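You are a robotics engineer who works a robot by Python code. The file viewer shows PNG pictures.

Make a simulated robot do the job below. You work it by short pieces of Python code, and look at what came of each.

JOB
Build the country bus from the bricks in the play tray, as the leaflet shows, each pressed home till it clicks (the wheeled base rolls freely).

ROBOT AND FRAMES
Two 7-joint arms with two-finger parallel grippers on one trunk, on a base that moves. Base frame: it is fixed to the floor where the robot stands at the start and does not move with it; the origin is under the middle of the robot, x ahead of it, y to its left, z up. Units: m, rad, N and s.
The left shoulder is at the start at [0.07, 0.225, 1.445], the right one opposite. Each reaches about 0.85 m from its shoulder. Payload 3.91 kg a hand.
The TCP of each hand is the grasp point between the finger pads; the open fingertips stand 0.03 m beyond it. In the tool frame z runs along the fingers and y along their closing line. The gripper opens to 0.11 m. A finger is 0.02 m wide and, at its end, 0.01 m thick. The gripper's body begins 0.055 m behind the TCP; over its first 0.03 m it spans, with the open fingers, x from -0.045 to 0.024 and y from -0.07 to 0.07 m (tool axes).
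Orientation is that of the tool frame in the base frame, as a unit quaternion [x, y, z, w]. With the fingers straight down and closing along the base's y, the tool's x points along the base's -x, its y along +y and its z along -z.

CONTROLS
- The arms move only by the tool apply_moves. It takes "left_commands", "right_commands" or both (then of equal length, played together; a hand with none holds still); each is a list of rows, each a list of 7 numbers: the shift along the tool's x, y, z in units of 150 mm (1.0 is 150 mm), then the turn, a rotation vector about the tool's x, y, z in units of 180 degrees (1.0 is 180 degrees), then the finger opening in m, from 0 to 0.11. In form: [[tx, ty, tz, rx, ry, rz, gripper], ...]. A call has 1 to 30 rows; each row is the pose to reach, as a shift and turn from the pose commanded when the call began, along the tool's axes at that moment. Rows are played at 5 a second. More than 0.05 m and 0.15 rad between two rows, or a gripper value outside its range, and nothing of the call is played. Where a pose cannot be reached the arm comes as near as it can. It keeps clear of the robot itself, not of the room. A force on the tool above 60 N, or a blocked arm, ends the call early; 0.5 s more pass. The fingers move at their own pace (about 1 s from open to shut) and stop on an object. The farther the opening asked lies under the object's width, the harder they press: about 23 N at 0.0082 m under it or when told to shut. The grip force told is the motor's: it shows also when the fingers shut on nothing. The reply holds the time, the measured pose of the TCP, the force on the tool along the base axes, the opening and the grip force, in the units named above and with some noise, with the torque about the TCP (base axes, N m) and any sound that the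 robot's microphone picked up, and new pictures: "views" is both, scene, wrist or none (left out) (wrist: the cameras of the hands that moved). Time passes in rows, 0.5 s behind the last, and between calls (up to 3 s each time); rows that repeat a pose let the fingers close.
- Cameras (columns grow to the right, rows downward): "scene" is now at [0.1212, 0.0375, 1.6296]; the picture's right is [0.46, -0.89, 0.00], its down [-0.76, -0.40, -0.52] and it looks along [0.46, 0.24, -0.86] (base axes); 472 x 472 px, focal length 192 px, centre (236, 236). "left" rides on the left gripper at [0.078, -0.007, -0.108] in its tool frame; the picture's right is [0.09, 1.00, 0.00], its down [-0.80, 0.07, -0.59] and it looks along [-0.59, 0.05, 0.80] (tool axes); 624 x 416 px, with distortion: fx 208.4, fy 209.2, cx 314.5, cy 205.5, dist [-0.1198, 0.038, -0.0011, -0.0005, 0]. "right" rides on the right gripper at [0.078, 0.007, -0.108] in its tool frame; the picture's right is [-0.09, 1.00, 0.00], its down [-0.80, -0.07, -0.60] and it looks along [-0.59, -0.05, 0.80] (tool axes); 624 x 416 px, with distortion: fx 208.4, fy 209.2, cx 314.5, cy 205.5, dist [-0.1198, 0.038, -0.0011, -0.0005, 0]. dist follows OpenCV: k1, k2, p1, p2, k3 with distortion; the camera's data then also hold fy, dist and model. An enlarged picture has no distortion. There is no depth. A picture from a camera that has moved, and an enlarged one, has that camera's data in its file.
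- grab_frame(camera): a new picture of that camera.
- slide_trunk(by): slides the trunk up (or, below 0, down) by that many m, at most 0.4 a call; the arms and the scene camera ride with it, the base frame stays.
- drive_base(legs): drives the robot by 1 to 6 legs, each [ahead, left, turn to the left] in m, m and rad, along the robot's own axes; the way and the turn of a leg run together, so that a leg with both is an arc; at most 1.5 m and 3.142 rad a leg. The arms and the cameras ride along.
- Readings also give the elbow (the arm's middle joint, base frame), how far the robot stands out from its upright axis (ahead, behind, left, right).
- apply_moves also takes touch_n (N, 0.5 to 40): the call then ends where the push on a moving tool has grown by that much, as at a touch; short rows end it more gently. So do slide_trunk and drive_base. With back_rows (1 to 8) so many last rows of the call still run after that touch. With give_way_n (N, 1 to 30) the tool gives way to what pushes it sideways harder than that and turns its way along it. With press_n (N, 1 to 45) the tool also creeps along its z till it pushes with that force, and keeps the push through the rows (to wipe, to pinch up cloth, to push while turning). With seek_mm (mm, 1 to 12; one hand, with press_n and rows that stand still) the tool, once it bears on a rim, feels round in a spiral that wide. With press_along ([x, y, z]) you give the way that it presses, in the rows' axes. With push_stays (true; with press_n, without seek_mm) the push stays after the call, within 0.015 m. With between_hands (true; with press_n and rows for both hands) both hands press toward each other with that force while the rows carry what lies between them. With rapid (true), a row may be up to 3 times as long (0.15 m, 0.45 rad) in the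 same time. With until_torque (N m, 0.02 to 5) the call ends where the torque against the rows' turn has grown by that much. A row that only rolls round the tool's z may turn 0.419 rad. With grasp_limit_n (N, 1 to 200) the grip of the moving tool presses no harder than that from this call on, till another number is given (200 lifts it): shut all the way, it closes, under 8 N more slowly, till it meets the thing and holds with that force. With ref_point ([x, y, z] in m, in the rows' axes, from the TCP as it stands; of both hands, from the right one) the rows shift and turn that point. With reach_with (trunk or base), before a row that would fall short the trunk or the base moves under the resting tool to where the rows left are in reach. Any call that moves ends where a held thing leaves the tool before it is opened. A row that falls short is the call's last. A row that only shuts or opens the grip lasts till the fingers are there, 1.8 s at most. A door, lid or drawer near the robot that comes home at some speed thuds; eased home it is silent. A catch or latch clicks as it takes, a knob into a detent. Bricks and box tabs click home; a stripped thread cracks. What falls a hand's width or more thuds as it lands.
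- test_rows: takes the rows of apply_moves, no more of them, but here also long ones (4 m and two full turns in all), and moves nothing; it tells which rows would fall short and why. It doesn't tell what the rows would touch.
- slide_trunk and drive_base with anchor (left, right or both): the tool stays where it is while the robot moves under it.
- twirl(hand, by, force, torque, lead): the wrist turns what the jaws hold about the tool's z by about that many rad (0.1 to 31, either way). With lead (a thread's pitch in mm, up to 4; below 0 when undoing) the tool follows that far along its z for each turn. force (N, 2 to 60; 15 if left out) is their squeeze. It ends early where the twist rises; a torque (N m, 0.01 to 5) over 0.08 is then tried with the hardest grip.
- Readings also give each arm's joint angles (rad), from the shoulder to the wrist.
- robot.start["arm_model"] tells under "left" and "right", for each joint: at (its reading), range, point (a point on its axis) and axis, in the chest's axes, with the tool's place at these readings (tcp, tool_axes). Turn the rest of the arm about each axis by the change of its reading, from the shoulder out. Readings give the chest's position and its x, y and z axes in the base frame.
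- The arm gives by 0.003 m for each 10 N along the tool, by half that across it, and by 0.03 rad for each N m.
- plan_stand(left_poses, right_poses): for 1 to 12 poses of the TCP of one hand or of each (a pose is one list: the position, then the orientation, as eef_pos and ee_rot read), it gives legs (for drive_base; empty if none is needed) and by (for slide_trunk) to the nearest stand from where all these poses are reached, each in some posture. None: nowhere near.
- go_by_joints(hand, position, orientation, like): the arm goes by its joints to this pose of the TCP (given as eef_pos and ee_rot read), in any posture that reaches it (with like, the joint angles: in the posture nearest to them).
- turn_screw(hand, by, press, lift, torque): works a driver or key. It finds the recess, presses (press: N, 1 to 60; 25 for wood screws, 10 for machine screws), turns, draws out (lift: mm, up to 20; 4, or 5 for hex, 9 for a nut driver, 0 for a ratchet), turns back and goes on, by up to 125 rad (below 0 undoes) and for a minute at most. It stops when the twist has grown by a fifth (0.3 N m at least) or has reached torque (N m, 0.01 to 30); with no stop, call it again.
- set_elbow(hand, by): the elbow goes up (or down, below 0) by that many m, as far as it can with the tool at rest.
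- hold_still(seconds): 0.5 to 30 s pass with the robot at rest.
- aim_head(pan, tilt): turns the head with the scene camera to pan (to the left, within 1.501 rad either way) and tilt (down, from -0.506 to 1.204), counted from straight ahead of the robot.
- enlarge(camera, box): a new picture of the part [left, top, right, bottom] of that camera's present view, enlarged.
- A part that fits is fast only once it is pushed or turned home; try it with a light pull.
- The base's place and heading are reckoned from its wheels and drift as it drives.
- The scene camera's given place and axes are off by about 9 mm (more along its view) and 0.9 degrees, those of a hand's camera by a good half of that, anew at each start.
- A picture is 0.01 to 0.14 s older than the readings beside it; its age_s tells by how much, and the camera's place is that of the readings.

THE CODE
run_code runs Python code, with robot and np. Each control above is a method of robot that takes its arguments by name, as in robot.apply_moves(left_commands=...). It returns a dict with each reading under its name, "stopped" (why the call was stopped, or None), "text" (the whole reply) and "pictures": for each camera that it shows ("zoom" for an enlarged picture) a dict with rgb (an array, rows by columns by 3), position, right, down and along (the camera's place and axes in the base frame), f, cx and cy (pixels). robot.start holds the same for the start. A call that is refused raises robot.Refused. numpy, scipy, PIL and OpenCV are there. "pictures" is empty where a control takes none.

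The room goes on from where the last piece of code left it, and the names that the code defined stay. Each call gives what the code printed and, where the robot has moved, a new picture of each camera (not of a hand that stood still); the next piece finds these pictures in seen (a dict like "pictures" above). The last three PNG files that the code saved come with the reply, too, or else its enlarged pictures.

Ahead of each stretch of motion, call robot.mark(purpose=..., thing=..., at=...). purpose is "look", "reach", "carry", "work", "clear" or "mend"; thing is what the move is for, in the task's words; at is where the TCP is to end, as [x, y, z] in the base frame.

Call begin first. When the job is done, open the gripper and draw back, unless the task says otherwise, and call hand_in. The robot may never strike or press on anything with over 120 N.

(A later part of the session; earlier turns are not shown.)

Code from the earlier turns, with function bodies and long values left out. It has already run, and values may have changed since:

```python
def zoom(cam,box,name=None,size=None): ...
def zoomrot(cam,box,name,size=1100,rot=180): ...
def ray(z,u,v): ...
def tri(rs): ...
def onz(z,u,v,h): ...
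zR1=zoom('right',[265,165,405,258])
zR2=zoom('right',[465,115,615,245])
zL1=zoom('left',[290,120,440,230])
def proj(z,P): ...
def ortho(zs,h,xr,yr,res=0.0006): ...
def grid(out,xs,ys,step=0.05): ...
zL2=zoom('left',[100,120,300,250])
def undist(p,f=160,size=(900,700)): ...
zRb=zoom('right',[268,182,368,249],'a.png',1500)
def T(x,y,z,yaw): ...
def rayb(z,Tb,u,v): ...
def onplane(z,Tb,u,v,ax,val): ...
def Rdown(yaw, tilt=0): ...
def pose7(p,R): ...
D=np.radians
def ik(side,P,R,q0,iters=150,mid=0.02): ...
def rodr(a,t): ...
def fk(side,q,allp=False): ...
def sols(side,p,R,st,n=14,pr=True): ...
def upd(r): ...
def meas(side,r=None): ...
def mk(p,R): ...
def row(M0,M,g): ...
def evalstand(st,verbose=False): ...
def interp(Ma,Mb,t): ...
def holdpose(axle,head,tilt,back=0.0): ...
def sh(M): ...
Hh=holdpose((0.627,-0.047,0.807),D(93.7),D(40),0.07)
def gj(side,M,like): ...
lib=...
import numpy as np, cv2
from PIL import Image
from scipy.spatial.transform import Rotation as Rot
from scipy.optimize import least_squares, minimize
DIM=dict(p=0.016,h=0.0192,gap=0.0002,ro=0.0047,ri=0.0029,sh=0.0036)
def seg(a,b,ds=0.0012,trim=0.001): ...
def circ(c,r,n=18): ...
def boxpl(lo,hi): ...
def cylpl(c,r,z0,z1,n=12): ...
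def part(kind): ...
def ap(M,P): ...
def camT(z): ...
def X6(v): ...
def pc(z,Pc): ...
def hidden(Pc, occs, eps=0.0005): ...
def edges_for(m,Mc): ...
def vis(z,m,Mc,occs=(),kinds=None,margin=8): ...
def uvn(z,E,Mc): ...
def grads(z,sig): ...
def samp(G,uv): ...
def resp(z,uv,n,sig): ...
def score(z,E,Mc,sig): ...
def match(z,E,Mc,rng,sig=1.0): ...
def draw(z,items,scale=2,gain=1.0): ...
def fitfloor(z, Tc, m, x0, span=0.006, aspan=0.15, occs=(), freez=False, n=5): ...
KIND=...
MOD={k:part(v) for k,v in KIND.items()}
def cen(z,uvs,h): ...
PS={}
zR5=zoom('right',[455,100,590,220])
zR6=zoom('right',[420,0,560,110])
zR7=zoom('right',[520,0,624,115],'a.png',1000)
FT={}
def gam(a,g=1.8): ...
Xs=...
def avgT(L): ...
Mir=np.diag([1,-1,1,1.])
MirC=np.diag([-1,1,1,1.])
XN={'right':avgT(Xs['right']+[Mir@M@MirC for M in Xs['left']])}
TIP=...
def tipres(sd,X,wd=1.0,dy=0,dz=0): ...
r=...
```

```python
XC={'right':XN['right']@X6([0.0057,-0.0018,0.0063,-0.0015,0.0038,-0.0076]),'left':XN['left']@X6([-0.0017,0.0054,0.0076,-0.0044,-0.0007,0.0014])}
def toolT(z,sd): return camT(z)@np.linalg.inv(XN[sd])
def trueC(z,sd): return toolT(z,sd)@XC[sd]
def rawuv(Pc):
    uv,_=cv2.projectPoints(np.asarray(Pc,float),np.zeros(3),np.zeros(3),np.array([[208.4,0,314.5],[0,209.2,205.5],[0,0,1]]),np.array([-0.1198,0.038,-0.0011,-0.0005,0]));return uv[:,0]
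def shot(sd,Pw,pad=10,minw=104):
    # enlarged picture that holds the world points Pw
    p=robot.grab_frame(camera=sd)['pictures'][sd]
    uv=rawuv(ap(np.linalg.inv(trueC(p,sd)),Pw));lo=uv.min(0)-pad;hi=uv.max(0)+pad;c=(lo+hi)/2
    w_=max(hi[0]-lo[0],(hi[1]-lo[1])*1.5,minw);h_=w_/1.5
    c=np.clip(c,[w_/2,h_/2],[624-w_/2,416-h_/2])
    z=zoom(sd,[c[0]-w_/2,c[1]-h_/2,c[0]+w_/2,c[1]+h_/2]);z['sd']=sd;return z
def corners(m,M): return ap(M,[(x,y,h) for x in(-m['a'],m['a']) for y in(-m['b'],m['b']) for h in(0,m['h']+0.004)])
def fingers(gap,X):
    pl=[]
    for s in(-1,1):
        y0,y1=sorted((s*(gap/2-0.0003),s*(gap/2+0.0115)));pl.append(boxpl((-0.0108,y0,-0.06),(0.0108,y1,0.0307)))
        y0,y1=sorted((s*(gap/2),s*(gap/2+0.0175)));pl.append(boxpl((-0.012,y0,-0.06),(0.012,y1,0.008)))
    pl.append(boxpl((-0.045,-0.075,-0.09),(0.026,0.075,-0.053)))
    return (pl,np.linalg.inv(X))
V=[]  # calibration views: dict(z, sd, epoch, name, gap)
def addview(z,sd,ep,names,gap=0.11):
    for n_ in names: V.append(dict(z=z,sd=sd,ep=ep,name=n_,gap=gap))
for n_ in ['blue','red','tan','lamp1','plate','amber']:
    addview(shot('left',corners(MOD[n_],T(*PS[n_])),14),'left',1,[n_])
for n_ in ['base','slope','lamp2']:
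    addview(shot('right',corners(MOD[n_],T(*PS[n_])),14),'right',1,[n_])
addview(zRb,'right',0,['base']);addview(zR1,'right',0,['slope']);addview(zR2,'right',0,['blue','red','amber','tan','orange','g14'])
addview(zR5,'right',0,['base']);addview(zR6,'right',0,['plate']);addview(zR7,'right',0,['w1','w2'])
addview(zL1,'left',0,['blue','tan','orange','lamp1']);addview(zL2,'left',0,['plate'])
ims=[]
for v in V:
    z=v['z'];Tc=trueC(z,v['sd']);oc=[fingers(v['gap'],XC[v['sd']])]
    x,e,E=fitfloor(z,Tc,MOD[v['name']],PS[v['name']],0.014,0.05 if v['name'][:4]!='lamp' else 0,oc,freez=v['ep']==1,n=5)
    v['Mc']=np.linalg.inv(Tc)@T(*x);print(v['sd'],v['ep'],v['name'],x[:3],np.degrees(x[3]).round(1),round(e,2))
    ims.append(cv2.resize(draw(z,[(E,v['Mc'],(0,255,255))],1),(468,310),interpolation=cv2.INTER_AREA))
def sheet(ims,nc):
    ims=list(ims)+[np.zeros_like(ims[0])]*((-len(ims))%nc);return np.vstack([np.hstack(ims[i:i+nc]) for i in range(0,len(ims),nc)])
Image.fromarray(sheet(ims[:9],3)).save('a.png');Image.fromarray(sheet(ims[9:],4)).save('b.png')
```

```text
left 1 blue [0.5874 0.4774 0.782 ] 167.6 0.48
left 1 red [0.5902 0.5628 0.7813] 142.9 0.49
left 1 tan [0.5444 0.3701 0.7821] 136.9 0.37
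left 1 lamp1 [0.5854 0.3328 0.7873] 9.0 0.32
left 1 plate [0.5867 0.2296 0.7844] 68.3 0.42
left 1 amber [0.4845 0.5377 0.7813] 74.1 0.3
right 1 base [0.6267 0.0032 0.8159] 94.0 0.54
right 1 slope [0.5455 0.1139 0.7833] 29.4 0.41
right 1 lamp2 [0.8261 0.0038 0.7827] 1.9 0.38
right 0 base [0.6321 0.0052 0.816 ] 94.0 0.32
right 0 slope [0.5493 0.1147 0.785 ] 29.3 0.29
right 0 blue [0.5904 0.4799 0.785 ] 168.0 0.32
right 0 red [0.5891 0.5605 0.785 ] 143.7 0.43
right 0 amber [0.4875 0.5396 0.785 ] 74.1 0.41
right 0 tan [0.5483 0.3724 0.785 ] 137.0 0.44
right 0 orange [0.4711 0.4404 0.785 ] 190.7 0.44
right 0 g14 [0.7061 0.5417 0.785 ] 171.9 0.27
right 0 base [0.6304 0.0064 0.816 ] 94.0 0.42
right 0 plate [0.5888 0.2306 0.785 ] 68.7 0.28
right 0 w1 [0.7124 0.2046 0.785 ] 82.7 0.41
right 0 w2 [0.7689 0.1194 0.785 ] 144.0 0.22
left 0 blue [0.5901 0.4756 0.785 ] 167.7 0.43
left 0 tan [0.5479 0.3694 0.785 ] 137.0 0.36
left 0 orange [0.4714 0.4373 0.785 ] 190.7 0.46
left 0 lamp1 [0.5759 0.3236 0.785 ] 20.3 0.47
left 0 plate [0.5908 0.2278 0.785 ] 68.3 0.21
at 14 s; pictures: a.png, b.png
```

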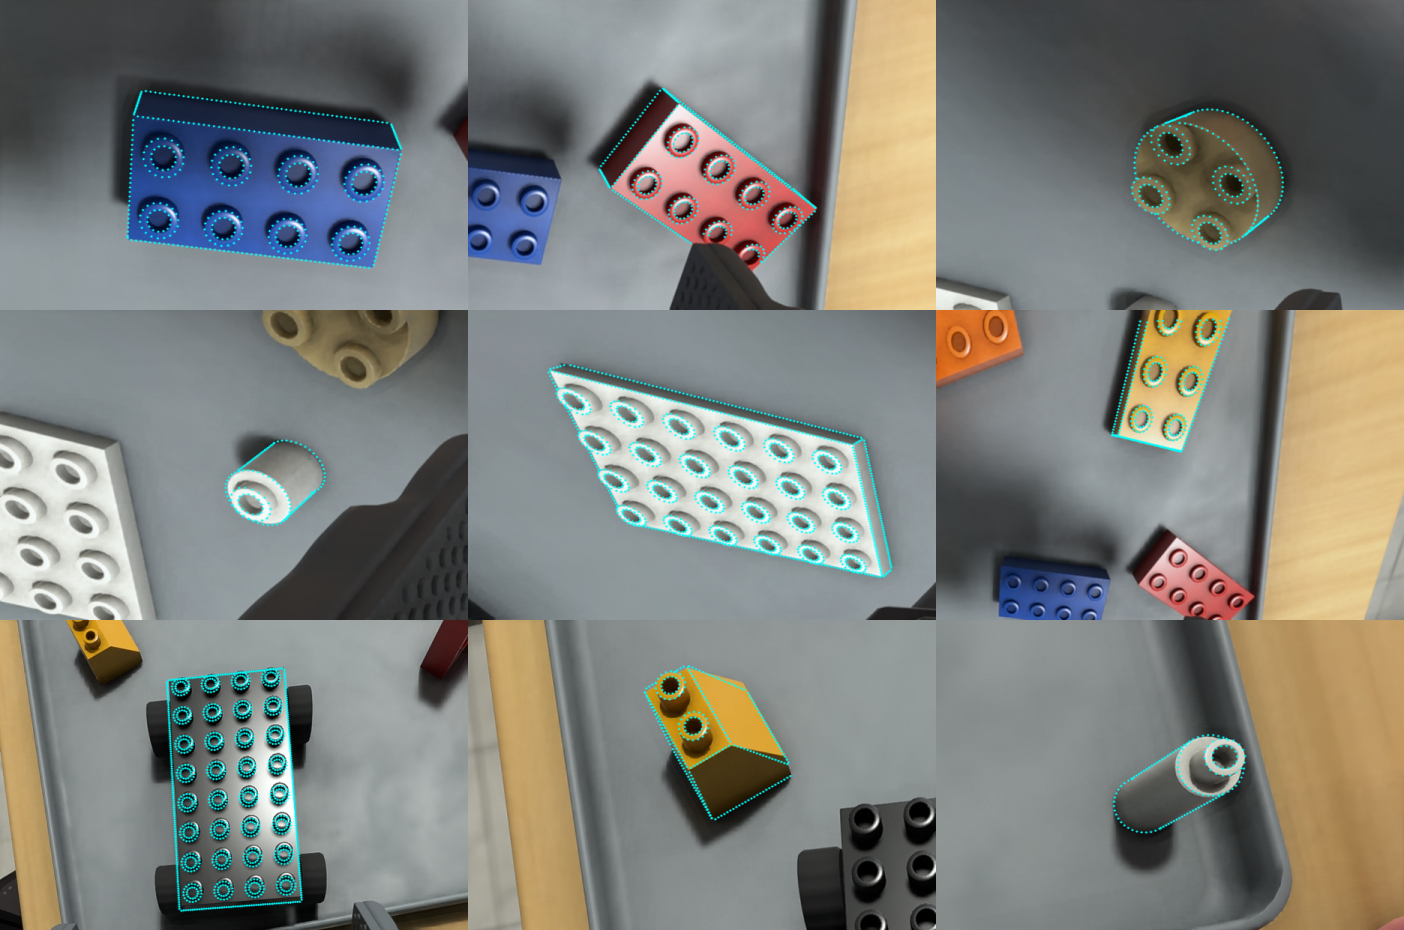

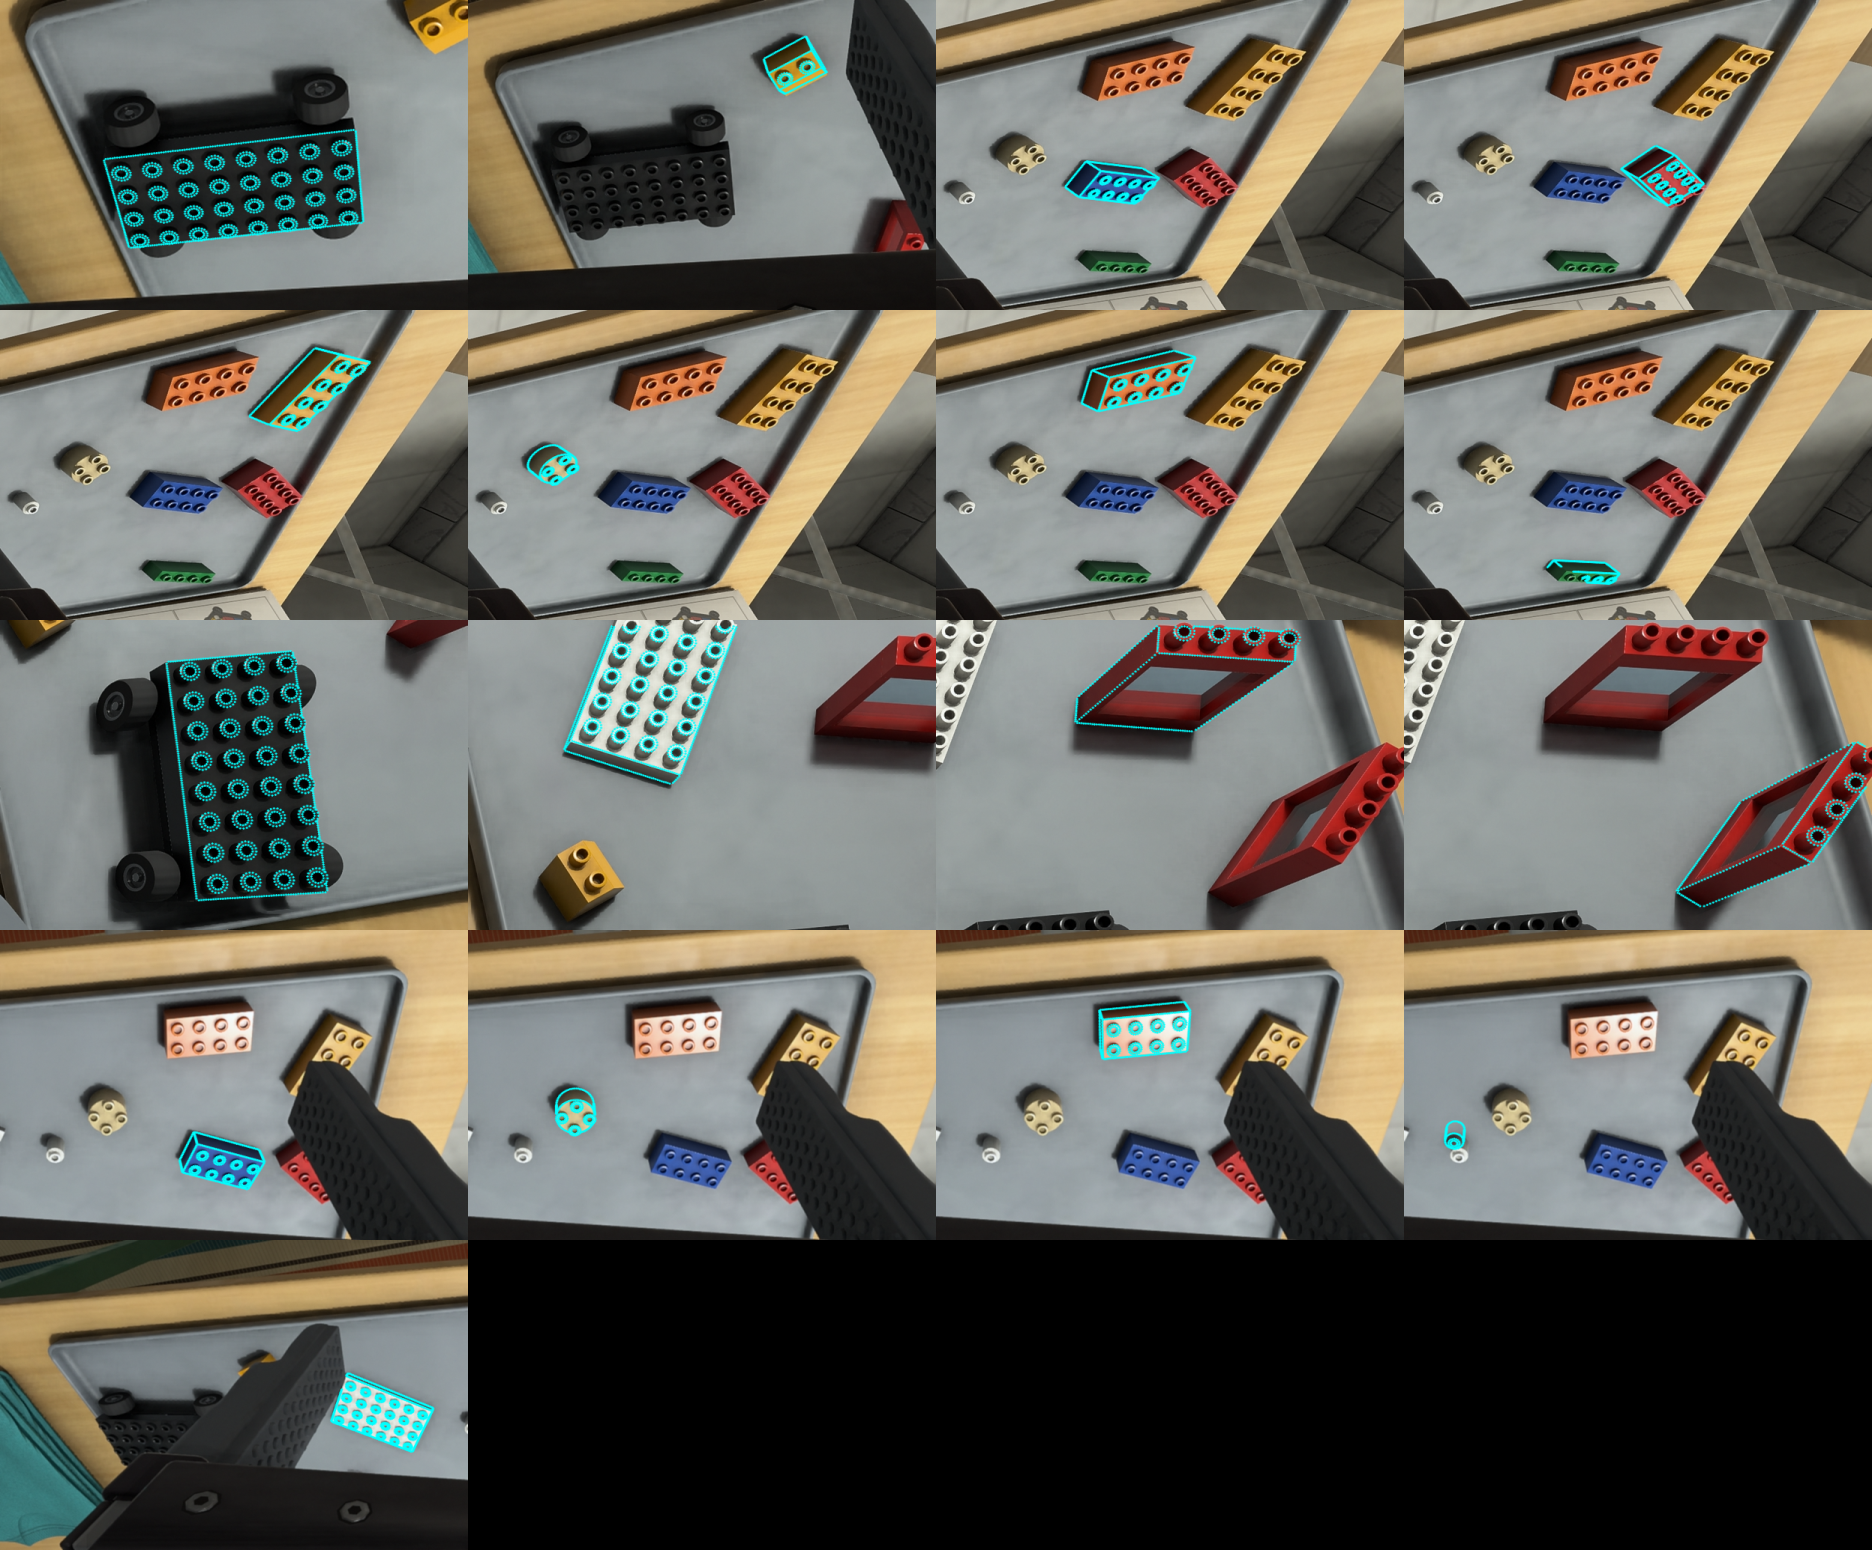

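```python
V=[v for v in V if not(v['ep']==0 and v['name'] in('lamp1','g14') or (v['ep']==0 and v['name']=='red'))]
V=[v for v in V if not(v['name'] in('lamp1','lamp2'))]
DN=['gap','ro','ri','sh','h','lip']
DIM['lip']=0.0045
def dmodel(kind):
    m=part(kind);J=[]
    for d_ in DN:
        DIM[d_]+=1e-8;J.append((part(kind)['E'][:,:3]-m['E'][:,:3])/1e-8);DIM[d_]-=1e-8
    m['E']=np.c_[m['E'],np.hstack(J)];return m
def vis2(z,m,Mc,occs):
    E=m['E'];Pc=ap(Mc,E[:,:3]);uv=pc(z,Pc);H,W=z['rgb'].shape[:2]
    ok=(uv[:,0]>8)&(uv[:,0]<W-8)&(uv[:,1]>8)&(uv[:,1]<H-8)&~hidden(Pc,[(m['occ'],Mc)]+occs)
    return E[ok],m['K'][ok]
for it in range(3):
    dat=[]
    for v in V:
        if v['ep']==0 and v['z'] is not zR5 and v['z'] is not zR7: continue
        m=dmodel(KIND[v['name']]);E,K=vis2(v['z'],m,v['Mc'],[fingers(0.11,XC[v['sd']])])
        pxm=v['z']['f']/v['Mc'][2,3]/1000
        q,n,ok,wt=match(v['z'],E[:,:6],v['Mc'],max(2,0.8*pxm));dat.append((v,E[ok],K[ok],q[ok],n[ok],wt[ok]))
    def f(x):
        out=[]
        for i,(v,E,K,q,n,wt) in enumerate(dat):
            P=E[:,:3]+np.einsum('ndk,d->nk',E[:,6:].reshape(len(E),len(DN),3),x[:len(DN)])
            out.append(((pc(v['z'],ap(v['Mc']@X6(x[len(DN)+6*i:len(DN)+6*i+6]),P))-q)*n).sum(1)*wt)
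        return np.concatenate(out)
    s=least_squares(f,np.zeros(len(DN)+6*len(dat)),loss='soft_l1',f_scale=0.5,x_scale=np.r_[np.full(len(DN),1e-4),np.tile([1e-3]*3+[1e-2]*3,len(dat))])
    for j,d_ in enumerate(DN): DIM[d_]+=s.x[j]
    for i,d_ in enumerate(dat): d_[0]['Mc']=d_[0]['Mc']@X6(s.x[len(DN)+6*i:len(DN)+6*i+6])
    print({k:round(v*1000,2) for k,v in DIM.items()},np.median(np.abs(s.fun)))
MOD={k:part(v) for k,v in KIND.items()}
for v,*_ in dat:
    M=trueC(v['z'],v['sd'])@v['Mc'];print(v['sd'],v['ep'],v['name'],M[:3,3],Rot.from_matrix(M[:3,:3]).as_euler('ZYX',degrees=True).round(2),M[:3,2])
zz=shot('right',ap(T(*PS['base']),[(-0.07,0.05,0),(-0.03,-0.05,0)]),5)
Image.fromarray(draw(zz,[],2,1.8)).save('a.png')
v=V[0];Image.fromarray(draw(v['z'],[(vis(v['z'],MOD['blue'],v['Mc'])[0],v['Mc'],(255,255,0))],2,1.3)).save('b.png')
```

```text
Traceback (most recent call last):
  File "code25", line 18, in <module>
    m=dmodel(KIND[v['name']]);E,K=vis2(v['z'],m,v['Mc'],[fingers(0.11,XC[v['sd']])])
  File "code25", line 8, in dmodel
    DIM[d_]+=1e-8;J.append((part(kind)['E'][:,:3]-m['E'][:,:3])/1e-8);DIM[d_]-=1e-8
                            ~~~~~~~~~~~~~~~~~~~~~^~~~~~~~~~~~~
ValueError: operands could not be broadcast together with shapes (632,3) (636,3)
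at 14 s; pictures: none, as the robot has not moved
```

```python
DIM.update(gap=0.000207,h=0.01921,ro=0.0047,ri=0.0029,sh=0.0036,lip=0.0045)
for it in range(3):
    dat=[]
    for v in V:
        if v['ep']==0 and v['z'] is not zR5 and v['z'] is not zR7: continue
        m=dmodel(KIND[v['name']]);E,K=vis2(v['z'],m,v['Mc'],[fingers(0.11,XC[v['sd']])])
        pxm=v['z']['f']/v['Mc'][2,3]/1000
        q,n,ok,wt=match(v['z'],E[:,:6],v['Mc'],max(2,0.8*pxm));dat.append((v,E[ok],K[ok],q[ok],n[ok],wt[ok]))
    def f(x):
        out=[]
        for i,(v,E,K,q,n,wt) in enumerate(dat):
            P=E[:,:3]+np.einsum('ndk,d->nk',E[:,6:].reshape(len(E),len(DN),3),x[:len(DN)])
            out.append(((pc(v['z'],ap(v['Mc']@X6(x[len(DN)+6*i:len(DN)+6*i+6]),P))-q)*n).sum(1)*wt)
        return np.concatenate(out)
    s=least_squares(f,np.zeros(len(DN)+6*len(dat)),loss='soft_l1',f_scale=0.5,x_scale=np.r_[np.full(len(DN),1e-4),np.tile([1e-3]*3+[1e-2]*3,len(dat))])
    for j,d_ in enumerate(DN): DIM[d_]+=s.x[j]
    for i,d_ in enumerate(dat): d_[0]['Mc']=d_[0]['Mc']@X6(s.x[len(DN)+6*i:len(DN)+6*i+6])
    print({k:round(float(v)*1000,2) for k,v in DIM.items()},np.median(np.abs(s.fun)))
MOD={k:part(v) for k,v in KIND.items()}
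for v,*_ in dat:
    M=trueC(v['z'],v['sd'])@v['Mc'];print(v['sd'],v['ep'],v['name'],M[:3,3],Rot.from_matrix(M[:3,:3]).as_euler('ZYX',degrees=True).round(2),M[:3,2])
zz=shot('right',ap(T(*PS['base']),[(-0.07,0.05,0),(-0.03,-0.05,0)]),5)
Image.fromarray(draw(zz,[],2,1.8)).save('a.png')
v=V[0];Image.fromarray(draw(v['z'],[(vis(v['z'],MOD['blue'],v['Mc'])[0],v['Mc'],(255,255,0))],2,1.3)).save('b.png')
```

```text
{'p': 16.0, 'h': 19.18, 'gap': 0.3, 'ro': 4.61, 'ri': 2.89, 'sh': 3.99, 'lip': 7.09} 0.33251127168451
{'p': 16.0, 'h': 19.16, 'gap': 0.27, 'ro': 4.6, 'ri': 2.88, 'sh': 4.16, 'lip': 7.16} 0.30044037510083965
{'p': 16.0, 'h': 19.13, 'gap': 0.27, 'ro': 4.6, 'ri': 2.88, 'sh': 4.17, 'lip': 7.13} 0.29788971163619893
left 1 blue [0.5872 0.4773 0.7823] [167.57   0.12   0.19] [-0.0012  0.0037  1.    ]
left 1 red [0.5904 0.5626 0.7811] [142.72   0.93  -0.14] [-0.0144  0.0079  0.9999]
left 1 tan [0.5444 0.37   0.7817] [136.85   0.18   0.34] [0.0017 0.0064 1.    ]
left 1 plate [0.587  0.2289 0.7833] [68.29  0.16 -0.24] [-0.0029  0.0041  1.    ]
left 1 amber [0.4844 0.5376 0.7818] [74.1  -0.15  0.32] [ 0.0047 -0.0041  1.    ]
right 1 base [0.6268 0.0032 0.8153] [94.13 -0.08  0.88] [ 0.0154 -0.0003  0.9999]
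right 1 slope [0.544  0.117  0.7798] [29.22 -0.26 -0.11] [-0.0049 -0.0005  1.    ]
right 0 base [0.6291 0.0061 0.8167] [93.97  0.12 -0.43] [-0.0077  0.0016  1.    ]
right 0 w1 [0.7136 0.2055 0.7841] [82.24  0.06 -0.5 ] [-0.0085  0.0022  1.    ]
right 0 w2 [0.7689 0.1193 0.7848] [144.05   0.35  -0.3 ] [-0.008  -0.0006  1.    ]
at 14 s; pictures: a.png, b.png
```

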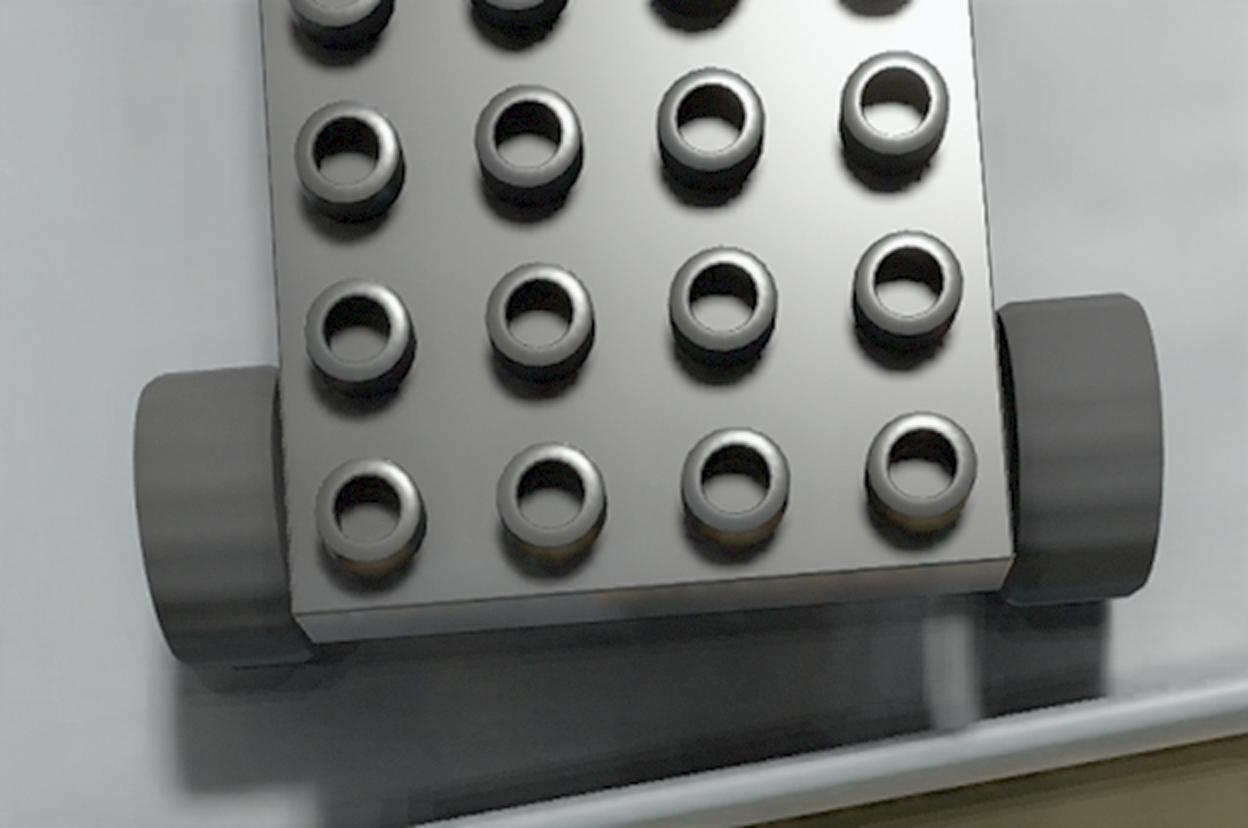

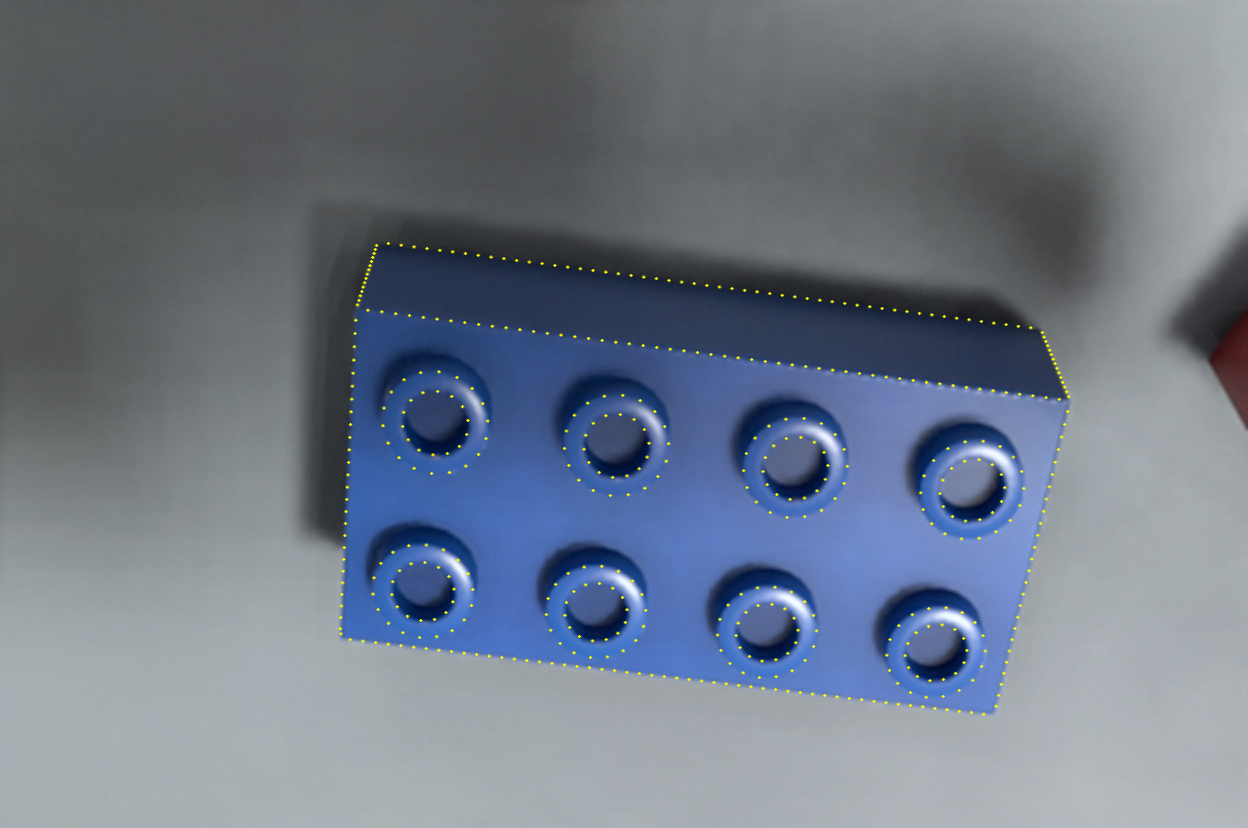

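```python
lib=lib.replace("add(circ((x,y,h+d['sh']),d['ri'],14),1)","add(circ((x,y,h+d['si']),d['ri'],14),1)")
_d=dict(DIM);exec(lib);DIM.update(_d);DIM['si']=0.0044;DIM['sh']=0.004
DN=['gap','ro','ri','sh','si','h','lip']
for it in range(3):
    dat=[]
    for v in V:
        if v['ep']==0 and v['z'] is not zR5 and v['z'] is not zR7: continue
        m=dmodel(KIND[v['name']]);E,K=vis2(v['z'],m,v['Mc'],[fingers(0.11,XC[v['sd']])])
        pxm=v['z']['f']/v['Mc'][2,3]/1000
        q,n,ok,wt=match(v['z'],E[:,:6],v['Mc'],max(2,0.6*pxm));dat.append((v,E[ok],K[ok],q[ok],n[ok],wt[ok]))
    s=least_squares(f,np.zeros(len(DN)+6*len(dat)),loss='soft_l1',f_scale=0.3,x_scale=np.r_[np.full(len(DN),1e-4),np.tile([1e-3]*3+[1e-2]*3,len(dat))])
    for j,d_ in enumerate(DN): DIM[d_]+=s.x[j]
    for i,d_ in enumerate(dat): d_[0]['Mc']=d_[0]['Mc']@X6(s.x[len(DN)+6*i:len(DN)+6*i+6])
    print({k:round(float(v)*1000,2) for k,v in DIM.items()},np.median(np.abs(s.fun)))
MOD={k:part(v) for k,v in KIND.items()}
def refine6(z,m,Mc,occs,rngs=(1.0,0.6,0.5),kinds=None):
    for rg in rngs:
        E,K=vis(z,m,Mc,occs,kinds);pxm=z['f']/Mc[2,3]/1000
        q,n,ok,wt=match(z,E,Mc,max(1.5,rg*pxm));E,q,n,wt=E[ok],q[ok],n[ok],wt[ok]
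        s=least_squares(lambda x:np.r_[((pc(z,ap(Mc@X6(x),E[:,:3]))-q)*n).sum(1)*wt,x[3:]*3],np.zeros(6),loss='soft_l1',f_scale=0.3,x_scale=[1e-3]*3+[1e-2]*3)
        Mc=Mc@X6(s.x)
    return Mc,(E,q,n,wt),np.median(np.abs(s.fun))
for v in V: v['Mc'],v['obs'],e=refine6(v['z'],MOD[v['name']],v['Mc'],[fingers(v['gap'],XC[v['sd']])])
def bundle(V,freescale=True,pr=True):
    names=sorted({v['name'] for v in V})
    def unpack(x):
        X={'left':XN['left']@X6(x[0:6]),'right':XN['right']@X6(x[6:12])};O=T(x[12],x[13],x[14],x[15])
        P={n_:T(x[22+3*i],x[23+3*i],x[16]+(x[17] if n_[:4]=='base' else 0),x[24+3*i]) for i,n_ in enumerate(names)}
        return X,O,P
    def res(x):
        X,O,P=unpack(x);out=[]
        for v in V:
            E,q,n,wt=v['obs'];Tc=toolT(v['z'],v['sd'])@X[v['sd']]
            if v['ep']==0:Tc=O@Tc
            out.append(((pc(v['z'],ap(np.linalg.inv(Tc)@P[v['name']],E[:,:3]*(1+x[18])))-q)*n).sum(1)*wt*(0.25 if v['ep'] else 0.15))
        for sd in TIP: out.append(tipres(sd,X[sd],x[19],x[20],x[21])*0.7)
        out.append(np.r_[x[0:3]/0.005,x[3:6]/0.007,x[6:9]/0.005,x[9:12]/0.007,x[14]/0.001,x[18]/(0.02 if freescale else 1e-5),(x[19]-0.95)/0.05,x[20]/0.0005,x[21]/0.0005])
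        return np.concatenate(out)
    x0=np.r_[np.zeros(16),0.783,0.033,0,0.95,0,0,np.concatenate([np.r_[PS[n_][:2],PS[n_][3]] for n_ in names])]
    for i,sd in enumerate(('left','right')):
        Dm=np.linalg.inv(XN[sd])@XC[sd];x0[6*i:6*i+6]=np.r_[Dm[:3,3],Rot.from_matrix(Dm[:3,:3]).as_rotvec()]
    s=least_squares(res,x0,x_scale='jac');s=least_squares(res,s.x,loss='soft_l1',f_scale=0.5,x_scale='jac');x=s.x
    X,O,P=unpack(x)
    if pr:
        print('L',x[:6],'R',x[6:12],'\nodo',x[12:16],'zf,deck,scale',x[16:19],'tip',x[19:22])
        for v in V:
            Tc=toolT(v['z'],v['sd'])@X[v['sd']]
            if v['ep']==0:Tc=O@Tc
            E,q,n,wt=v['obs'];e=((pc(v['z'],ap(np.linalg.inv(Tc)@P[v['name']],E[:,:3]*(1+x[18])))-q)*n).sum(1)
            print(v['sd'][0],v['ep'],v['name'],round(np.median(np.abs(e)),2),end='; ')
        print();print([tipres(sd,X[sd],x[19],x[20],x[21]).round(1) for sd in TIP])
    return X,{n_:np.r_[P[n_][:3,3],x[24+3*i]] for i,n_ in enumerate(names)},x
Xb,Pb,xb=bundle(V)
for k_,p in Pb.items(): print(k_,p[:3],np.degrees(p[3]).round(2))
Xb2,Pb2,xb2=bundle(V,False)
```

```text
{'p': 16.0, 'h': 19.07, 'gap': 0.26, 'ro': 4.6, 'ri': 2.87, 'sh': 4.13, 'lip': 7.03, 'si': 4.26} 0.26718726857949676
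{'p': 16.0, 'h': 19.05, 'gap': 0.26, 'ro': 4.6, 'ri': 2.87, 'sh': 4.14, 'lip': 7.02, 'si': 4.26} 0.26986765805785107
{'p': 16.0, 'h': 19.05, 'gap': 0.26, 'ro': 4.6, 'ri': 2.87, 'sh': 4.15, 'lip': 7.02, 'si': 4.27} 0.2691258678152546
L [-0.0031  0.0088 -0.0014 -0.0035  0.0072  0.0016] R [ 0.007   0.0011 -0.0026 -0.0013 -0.0021 -0.0082] 
odo [-0.0042 -0.0025 -0.0006  0.0008] zf,deck,scale [0.7892 0.0314 0.0079] tip [ 0.9899  0.0022 -0.0037]
l 1 blue 0.4; l 1 red 0.44; l 1 tan 0.41; l 1 plate 0.28; l 1 amber 0.3; r 1 base 0.52; r 1 slope 0.5; r 0 base 0.27; r 0 slope 1.29; r 0 blue 0.33; r 0 amber 0.54; r 0 tan 0.5; r 0 orange 0.43; r 0 base 0.32; r 0 plate 0.33; r 0 w1 0.2; r 0 w2 0.3; l 0 blue 0.49; l 0 tan 0.47; l 0 orange 0.49; l 0 plate 0.28; 
[array([ 0.3,  0.2, -0.5,  0.6, -0.4, -0.3,  0.9, -0. ]), array([ 0.5, -0.4, -1.6, -1.7, -1. ,  0.1, -0.5,  0.2])]
amber [0.4814 0.5381 0.7892] 74.37
base [0.6276 0.0017 0.8206] 94.09
blue [0.5854 0.4779 0.7892] 167.77
orange [0.4653 0.4385 0.7892] 190.79
plate [0.586  0.2276 0.7892] 68.49
red [0.5877 0.5639 0.7892] 142.9
slope [0.5444 0.1133 0.7892] 29.58
tan [0.5423 0.37   0.7892] 137.14
w1 [0.7099 0.2014 0.7892] 82.61
w2 [0.7662 0.1153 0.7892] 144.16
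L [-0.0032  0.0066  0.0035 -0.0039  0.0072  0.0012] R [ 0.0063 -0.001   0.0027 -0.0007  0.0018 -0.0069] 
odo [-0.0024 -0.0024 -0.0024  0.0016] zf,deck,scale [0.7852 0.0314 0.    ] tip [ 0.9731  0.0013 -0.0006]
l 1 blue 0.57; l 1 red 0.48; l 1 tan 0.38; l 1 plate 0.3; l 1 amber 0.28; r 1 base 0.5; r 1 slope 0.46; r 0 base 0.3; r 0 slope 1.6; r 0 blue 0.28; r 0 amber 0.48; r 0 tan 0.46; r 0 orange 0.44; r 0 base 0.68; r 0 plate 0.41; r 0 w1 0.21; r 0 w2 0.3; l 0 blue 0.62; l 0 tan 0.59; l 0 orange 0.49; l 0 plate 0.24; 
[array([-1.3,  0.7, -2.1,  1.3, -0.9, -0.5,  0.2, -0.2]), array([ 2.9, -0.6,  0.5, -2.1, -0.3,  0.1,  0.1, -0. ])]
at 14 s; pictures: none, as the robot has not moved
```

```python
XC=dict(Xb2);ZF=0.785;DECK=0.0314
PW={k:v.copy() for k,v in PS.items()}
for k_,p in Pb2.items(): PW[k_]=p.copy()
def now(sd):
    return toolT(robot.grab_frame(camera=sd)['pictures'][sd],sd)
def path(M0,wps,vmax=0.04,wmax=0.125,blend=0.03,nmin=2,endslow=1.0):
    # dense SE(3) polyline, corners rounded, eased timing; returns the poses of the rows
    Ms=[M0]+list(wps);P=[];Q=[]
    for a,b in zip(Ms[:-1],Ms[1:]):
        L=max(np.linalg.norm(b[:3,3]-a[:3,3]),Rot.from_matrix(a[:3,:3].T@b[:3,:3]).magnitude()*vmax/wmax,1e-4)
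        n=max(2,int(L/0.001))
        for t in np.arange(n)/n:
            M=interp(a,b,t);P.append(M[:3,3]);Q.append(Rot.from_matrix(M[:3,:3]).as_quat())
    P.append(Ms[-1][:3,3]);Q.append(Rot.from_matrix(Ms[-1][:3,:3]).as_quat());P=np.array(P);Q=np.array(Q)
    for i in range(1,len(Q)):
        if Q[i]@Q[i-1]<0:Q[i]*=-1
    A=np.c_[P,Q];B=A.copy();h=int(blend/0.002)
    for i in range(len(A)):
        k=min(h,i,len(A)-1-i);B[i]=A[i-k:i+k+1].mean(0)
    R=Rot.from_quat(B[:,3:]);ds=np.maximum(np.linalg.norm(np.diff(B[:,:3],axis=0),axis=1)/vmax,(R[:-1].inv()*R[1:]).magnitude()/wmax)+1e-9
    s=np.r_[0,np.cumsum(ds)];L=s[-1]
    for N in range(nmin,200):
        t=(np.arange(N)+0.5);vv=np.minimum(1,np.minimum(t/2.0,(N-t)/(2.5*endslow)))
        if vv.sum()>=L:break
    u=np.cumsum(vv)/vv.sum()*L
    out=[]
    for x in u:
        b=np.array([np.interp(x,s,B[:,j]) for j in range(7)]);out.append(mk(b[:3],Rot.from_quat(b[3:]).as_matrix()))
    return out
def brief(r,sd):
    t=r['text'].split('\n');keep=[l for l in t if not any(l.startswith(p) for p in('left_','right_','trunk','robot x','stands','chest','head'))]
    print(' | '.join(keep),'| stopped:',r['stopped'])
    for s_ in('left','right'):
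        print('  ',s_,r[s_+'_eef_pos'],'F',r[s_+'_ft_force'],'T',r[s_+'_torque'],'gap',r[s_+'_finger_gap'],'grip',r[s_+'_gripper_force'],('q',r[s_+'_joint angles']) if s_==sd else '')
def rowsfor(sd,poses,g,M0):
    g=[g]*len(poses) if np.isscalar(g) else g
    return [row(M0,M,float(gg)) for M,gg in zip(poses,g)]
def play(sd,poses,g,M0=None,test=True,**kw):
    M0=now(sd) if M0 is None else M0;rows=rowsfor(sd,poses,g,M0);assert len(rows)<=30,len(rows)
    if test:
        t=robot.test_rows(**{sd+'_commands':rows})['text']
        if 'short' in t: print('TEST:',t);return None
    r=upd(robot.apply_moves(**{sd+'_commands':rows},**kw));brief(r,sd);return r
def mark(p,th,M): robot.mark(purpose=p,thing=th,at=[float(v) for v in M[:3,3]])
Tb=T(*PW['base']);head=PW['base'][3]
AX=ap(Tb,(-0.049,0,-0.0163))[0];print(AX)
H1=holdpose(AX+[0,0,0.004],head,D(40));Hm=holdpose(AX+[0,0,0.004],head,D(40),0.045)
M0=now('right');print(M0[:3,3],H1[:3,3],Hm[:3,3])
ps=path(M0,[Hm,H1],vmax=0.02)
print(len(ps),robot.test_rows(right_commands=rowsfor('right',ps,0.11,M0))['text'])
mark('reach','wheeled base',H1)
r=play('right',ps,0.11,M0)
zz=shot('right',np.r_[corners(MOD['base'],Tb),ap(Tb,[(-0.064,0.065,-0.03),(-0.064,-0.065,-0.03)])],10)
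Image.fromarray(draw(zz,[(vis(zz,MOD['base'],np.linalg.inv(trueC(zz,'right'))@Tb)[0],np.linalg.inv(trueC(zz,'right'))@Tb,(255,255,0))],2,1.5)).save('a.png')
```

```text
[ 0.631  -0.0452  0.8004]
[ 0.6237 -0.1015  0.879 ] [ 0.6319 -0.058   0.8197] [ 0.6339 -0.0869  0.8542]
6 every row is in reach
time: 16.2 | right joints allow a turn about the tool's z of: [6.283, -0.873] | stopped: None
   left [0.5715, 0.4797, 0.8923] F [0.1, 0.1, -0.4] T [0.01, 0.01, -0.01] gap 0.11 grip 0.1 
   right [0.6359, -0.059, 0.8179] F [0.2, 0.1, 0.3] T [-0.03, -0.01, -0.02] gap 0.11 grip 0.1 ('q', [0.888, 0.602, -1.826, 1.442, -0.424, 0.117, -2.541])
at 16 s; pictures: scene, right, a.png
```

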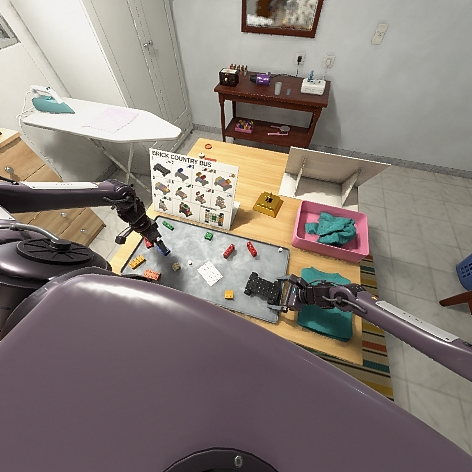

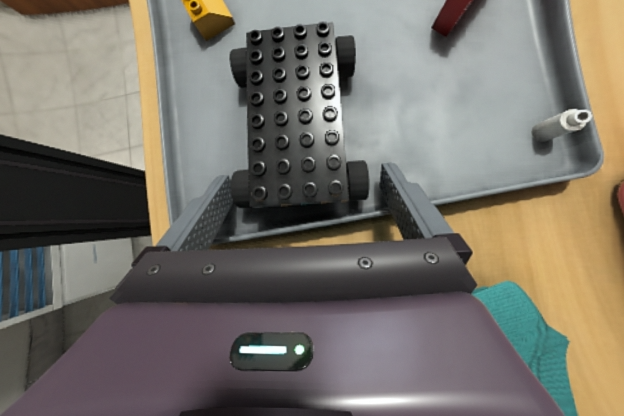

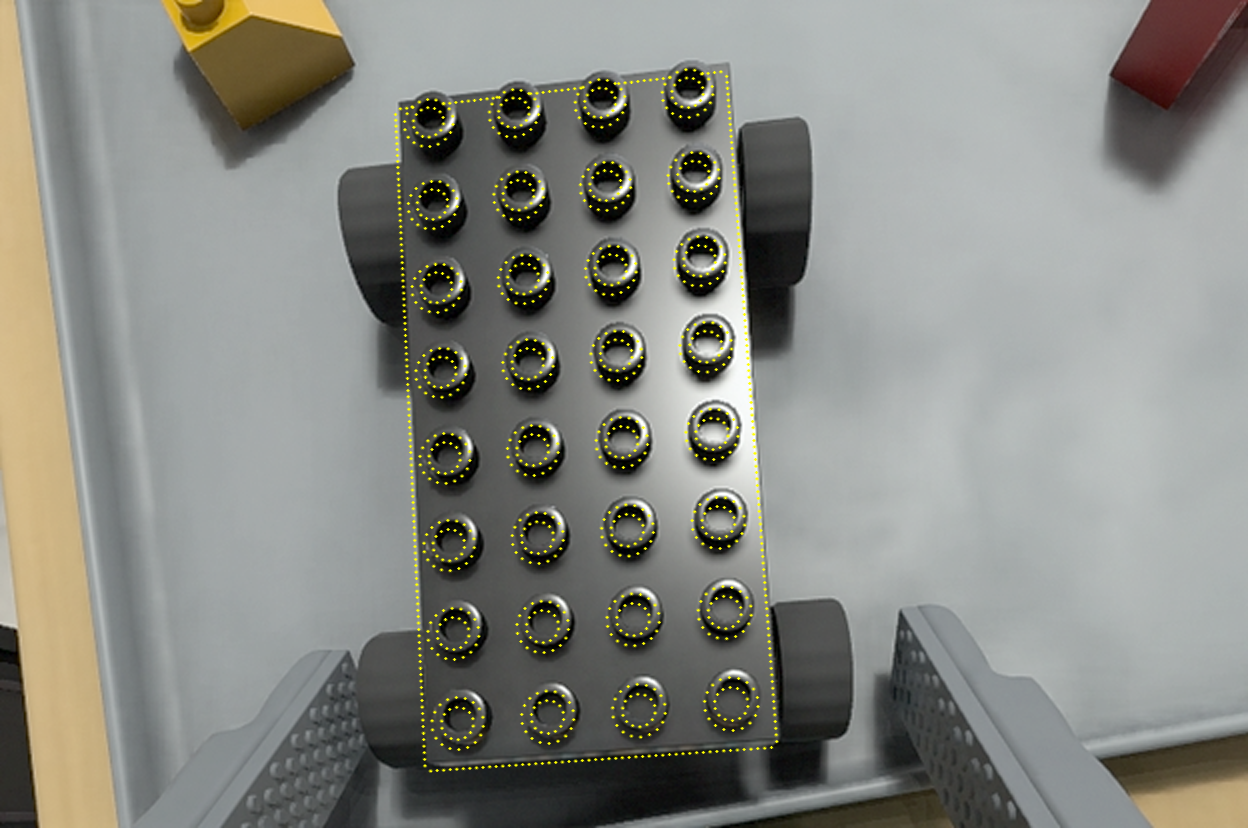

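```python
def obsview(z,name,Mw,gap,ep=1,span=0.004):
    sd=z['sd'];Tc=trueC(z,sd);oc=[fingers(gap,XC[sd])]
    x0=np.r_[Mw[:3,3],np.arctan2(Mw[1,0],Mw[0,0])]
    x,e,E=fitfloor(z,Tc,MOD[name],x0,span,0.03 if name[:4]!='lamp' else 0,oc,freez=True,n=3)
    Mc,ob,e=refine6(z,MOD[name],np.linalg.inv(Tc)@T(*x),oc)
    return dict(z=z,sd=sd,ep=ep,name=name,gap=gap,Mc=Mc,obs=ob,e=e,x=x)
def show(M): return '%s ypr %s'%((M[:3,3]*1000).round(2),Rot.from_matrix(M[:3,:3]).as_euler('ZYX',degrees=True).round(2))
v=obsview(zz,'base',Tb,0.11);V.append(v);print(show(trueC(zz,'right')@v['Mc']),v['e'])
print(now('right')[:3,3],show(np.linalg.inv(H1)@now('right')))
Xb,Pb,xb=bundle(V);print(Pb['base'])
Xb2,Pb2,xb2=bundle(V,False);print(Pb2['base'])
for X in (Xb,Xb2): print(ap(X['right']@v['Mc'],(-0.049,0,-0.0163)),show(X['right']@v['Mc']))
```

```text
[628.06   5.19 816.84] ypr [93.94  0.04 -0.31] 0.24348844828604163
[ 0.6353 -0.0588  0.8173] [-2.3   3.36  1.15] ypr [ 0.12  0.01 -0.04]
L [-0.0025  0.0084  0.0041 -0.0016  0.0049  0.0039] R [ 0.0061  0.0019  0.004   0.0071  0.0007 -0.0043] 
odo [-0.0027 -0.0018 -0.0015  0.0017] zf,deck,scale [0.7855 0.0301 0.004 ] tip [ 0.9559 -0.0002 -0.0043]
l 1 blue 0.36; l 1 red 0.42; l 1 tan 0.44; l 1 plate 0.26; l 1 amber 0.28; r 1 base 1.2; r 1 slope 0.43; r 0 base 0.52; r 0 slope 0.69; r 0 blue 0.5; r 0 amber 0.46; r 0 tan 0.54; r 0 orange 0.34; r 0 base 0.4; r 0 plate 0.33; r 0 w1 0.24; r 0 w2 0.31; l 0 blue 0.58; l 0 tan 0.41; l 0 orange 0.41; l 0 plate 0.23; r 1 base 0.71; 
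[array([-0.1,  0.4, -0.6,  2.7,  0.5, -3.5,  2.1, -1.3]), array([ 1.2,  1. , -0.5,  0.1, -4.3, -1.4, -3.2, -0.4])]
[0.6276 0.0032 0.8156 1.6369]
L [-0.0027  0.0073  0.0063 -0.0018  0.005   0.0035] R [ 0.0059  0.0009  0.0062  0.0069  0.0022 -0.004 ] 
odo [-0.0019 -0.0017 -0.0024  0.002 ] zf,deck,scale [0.7838 0.0302 0.    ] tip [ 0.9508 -0.0004 -0.0027]
l 1 blue 0.38; l 1 red 0.44; l 1 tan 0.43; l 1 plate 0.23; l 1 amber 0.28; r 1 base 1.17; r 1 slope 0.39; r 0 base 0.49; r 0 slope 0.88; r 0 blue 0.43; r 0 amber 0.5; r 0 tan 0.63; r 0 orange 0.36; r 0 base 0.45; r 0 plate 0.34; r 0 w1 0.23; r 0 w2 0.3; l 0 blue 0.64; l 0 tan 0.44; l 0 orange 0.41; l 0 plate 0.24; r 1 base 0.67; 
[array([-2. ,  0.6, -2.3,  3.1,  0.4, -3.4,  1.9, -1.2]), array([ 2.2,  0.6,  0.3, -0.2, -1.7, -1.3, -0.9, -0.2])]
[0.6276 0.0042 0.814  1.6368]
[[-0.0011 -0.0033  0.0226]] [47.02 -3.29 41.27] ypr [  0.19 -39.61 179.57]
[[-0.0016 -0.0033  0.025 ]] [46.57 -3.27 43.66] ypr [  0.22 -39.63 179.46]
at 16 s; pictures: none, as the robot has not moved
```

```python
mark('reach','wheeled base',H1)
rows=[[0,-0.0033/0.15,0,0,0,0,0.104],[0,-0.0033/0.15,0,0,0,0,0.098],[0,-0.0033/0.15,0,0,0,0,0.08],[0,-0.0033/0.15,0,0,0,0,0.08]]
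r=upd(robot.apply_moves(right_commands=rows));brief(r,'right')
zz=shot('right',np.r_[corners(MOD['base'],Tb),ap(Tb,[(-0.064,0.065,-0.03),(-0.064,-0.065,-0.03)])],10)
v=obsview(zz,'base',T(0.628,0.005,0.8168,head),r['right_finger_gap']);print(show(trueC(zz,'right')@v['Mc']),v['e'])
for X in (Xb,Xb2,XC): print(ap(X['right']@v['Mc'],(-0.049,0,-0.0163)),show(X['right']@v['Mc']))
print(now('right')[:3,3])
Image.fromarray(draw(zz,[(v['obs'][0],v['Mc'],(255,255,0))],2,1.5)).save('a.png')
```

```text
time: 17.5 | right joints allow a turn about the tool's z of: [6.283, -0.873] | stopped: None
   left [0.5713, 0.4796, 0.8923] F [0.3, -1.1, -0.7] T [0.04, -0.02, 0.01] gap 0.11 grip 0.1 
   right [0.6315, -0.0604, 0.8182] F [0.7, 0.2, -0.2] T [-0.01, 0.01, 0.05] gap 0.0893 grip 21.6 ('q', [0.885, 0.609, -1.827, 1.454, -0.421, 0.108, -2.543])
[628.27   4.52 817.25] ypr [93.89  0.01 -0.25] 0.24278656225008433
[[-0.0007 -0.0004  0.0224]] [47.42 -0.25 41.  ] ypr [  0.37 -39.53 179.51]
[[-0.0012 -0.0004  0.0248]] [46.98 -0.24 43.38] ypr [  0.4  -39.55 179.41]
[[0.0014 0.0001 0.0225]] [49.4   0.16 41.49] ypr [  0.15 -39.97 179.61]
[ 0.6326 -0.0598  0.8173]
at 18 s; pictures: scene, right, a.png
```

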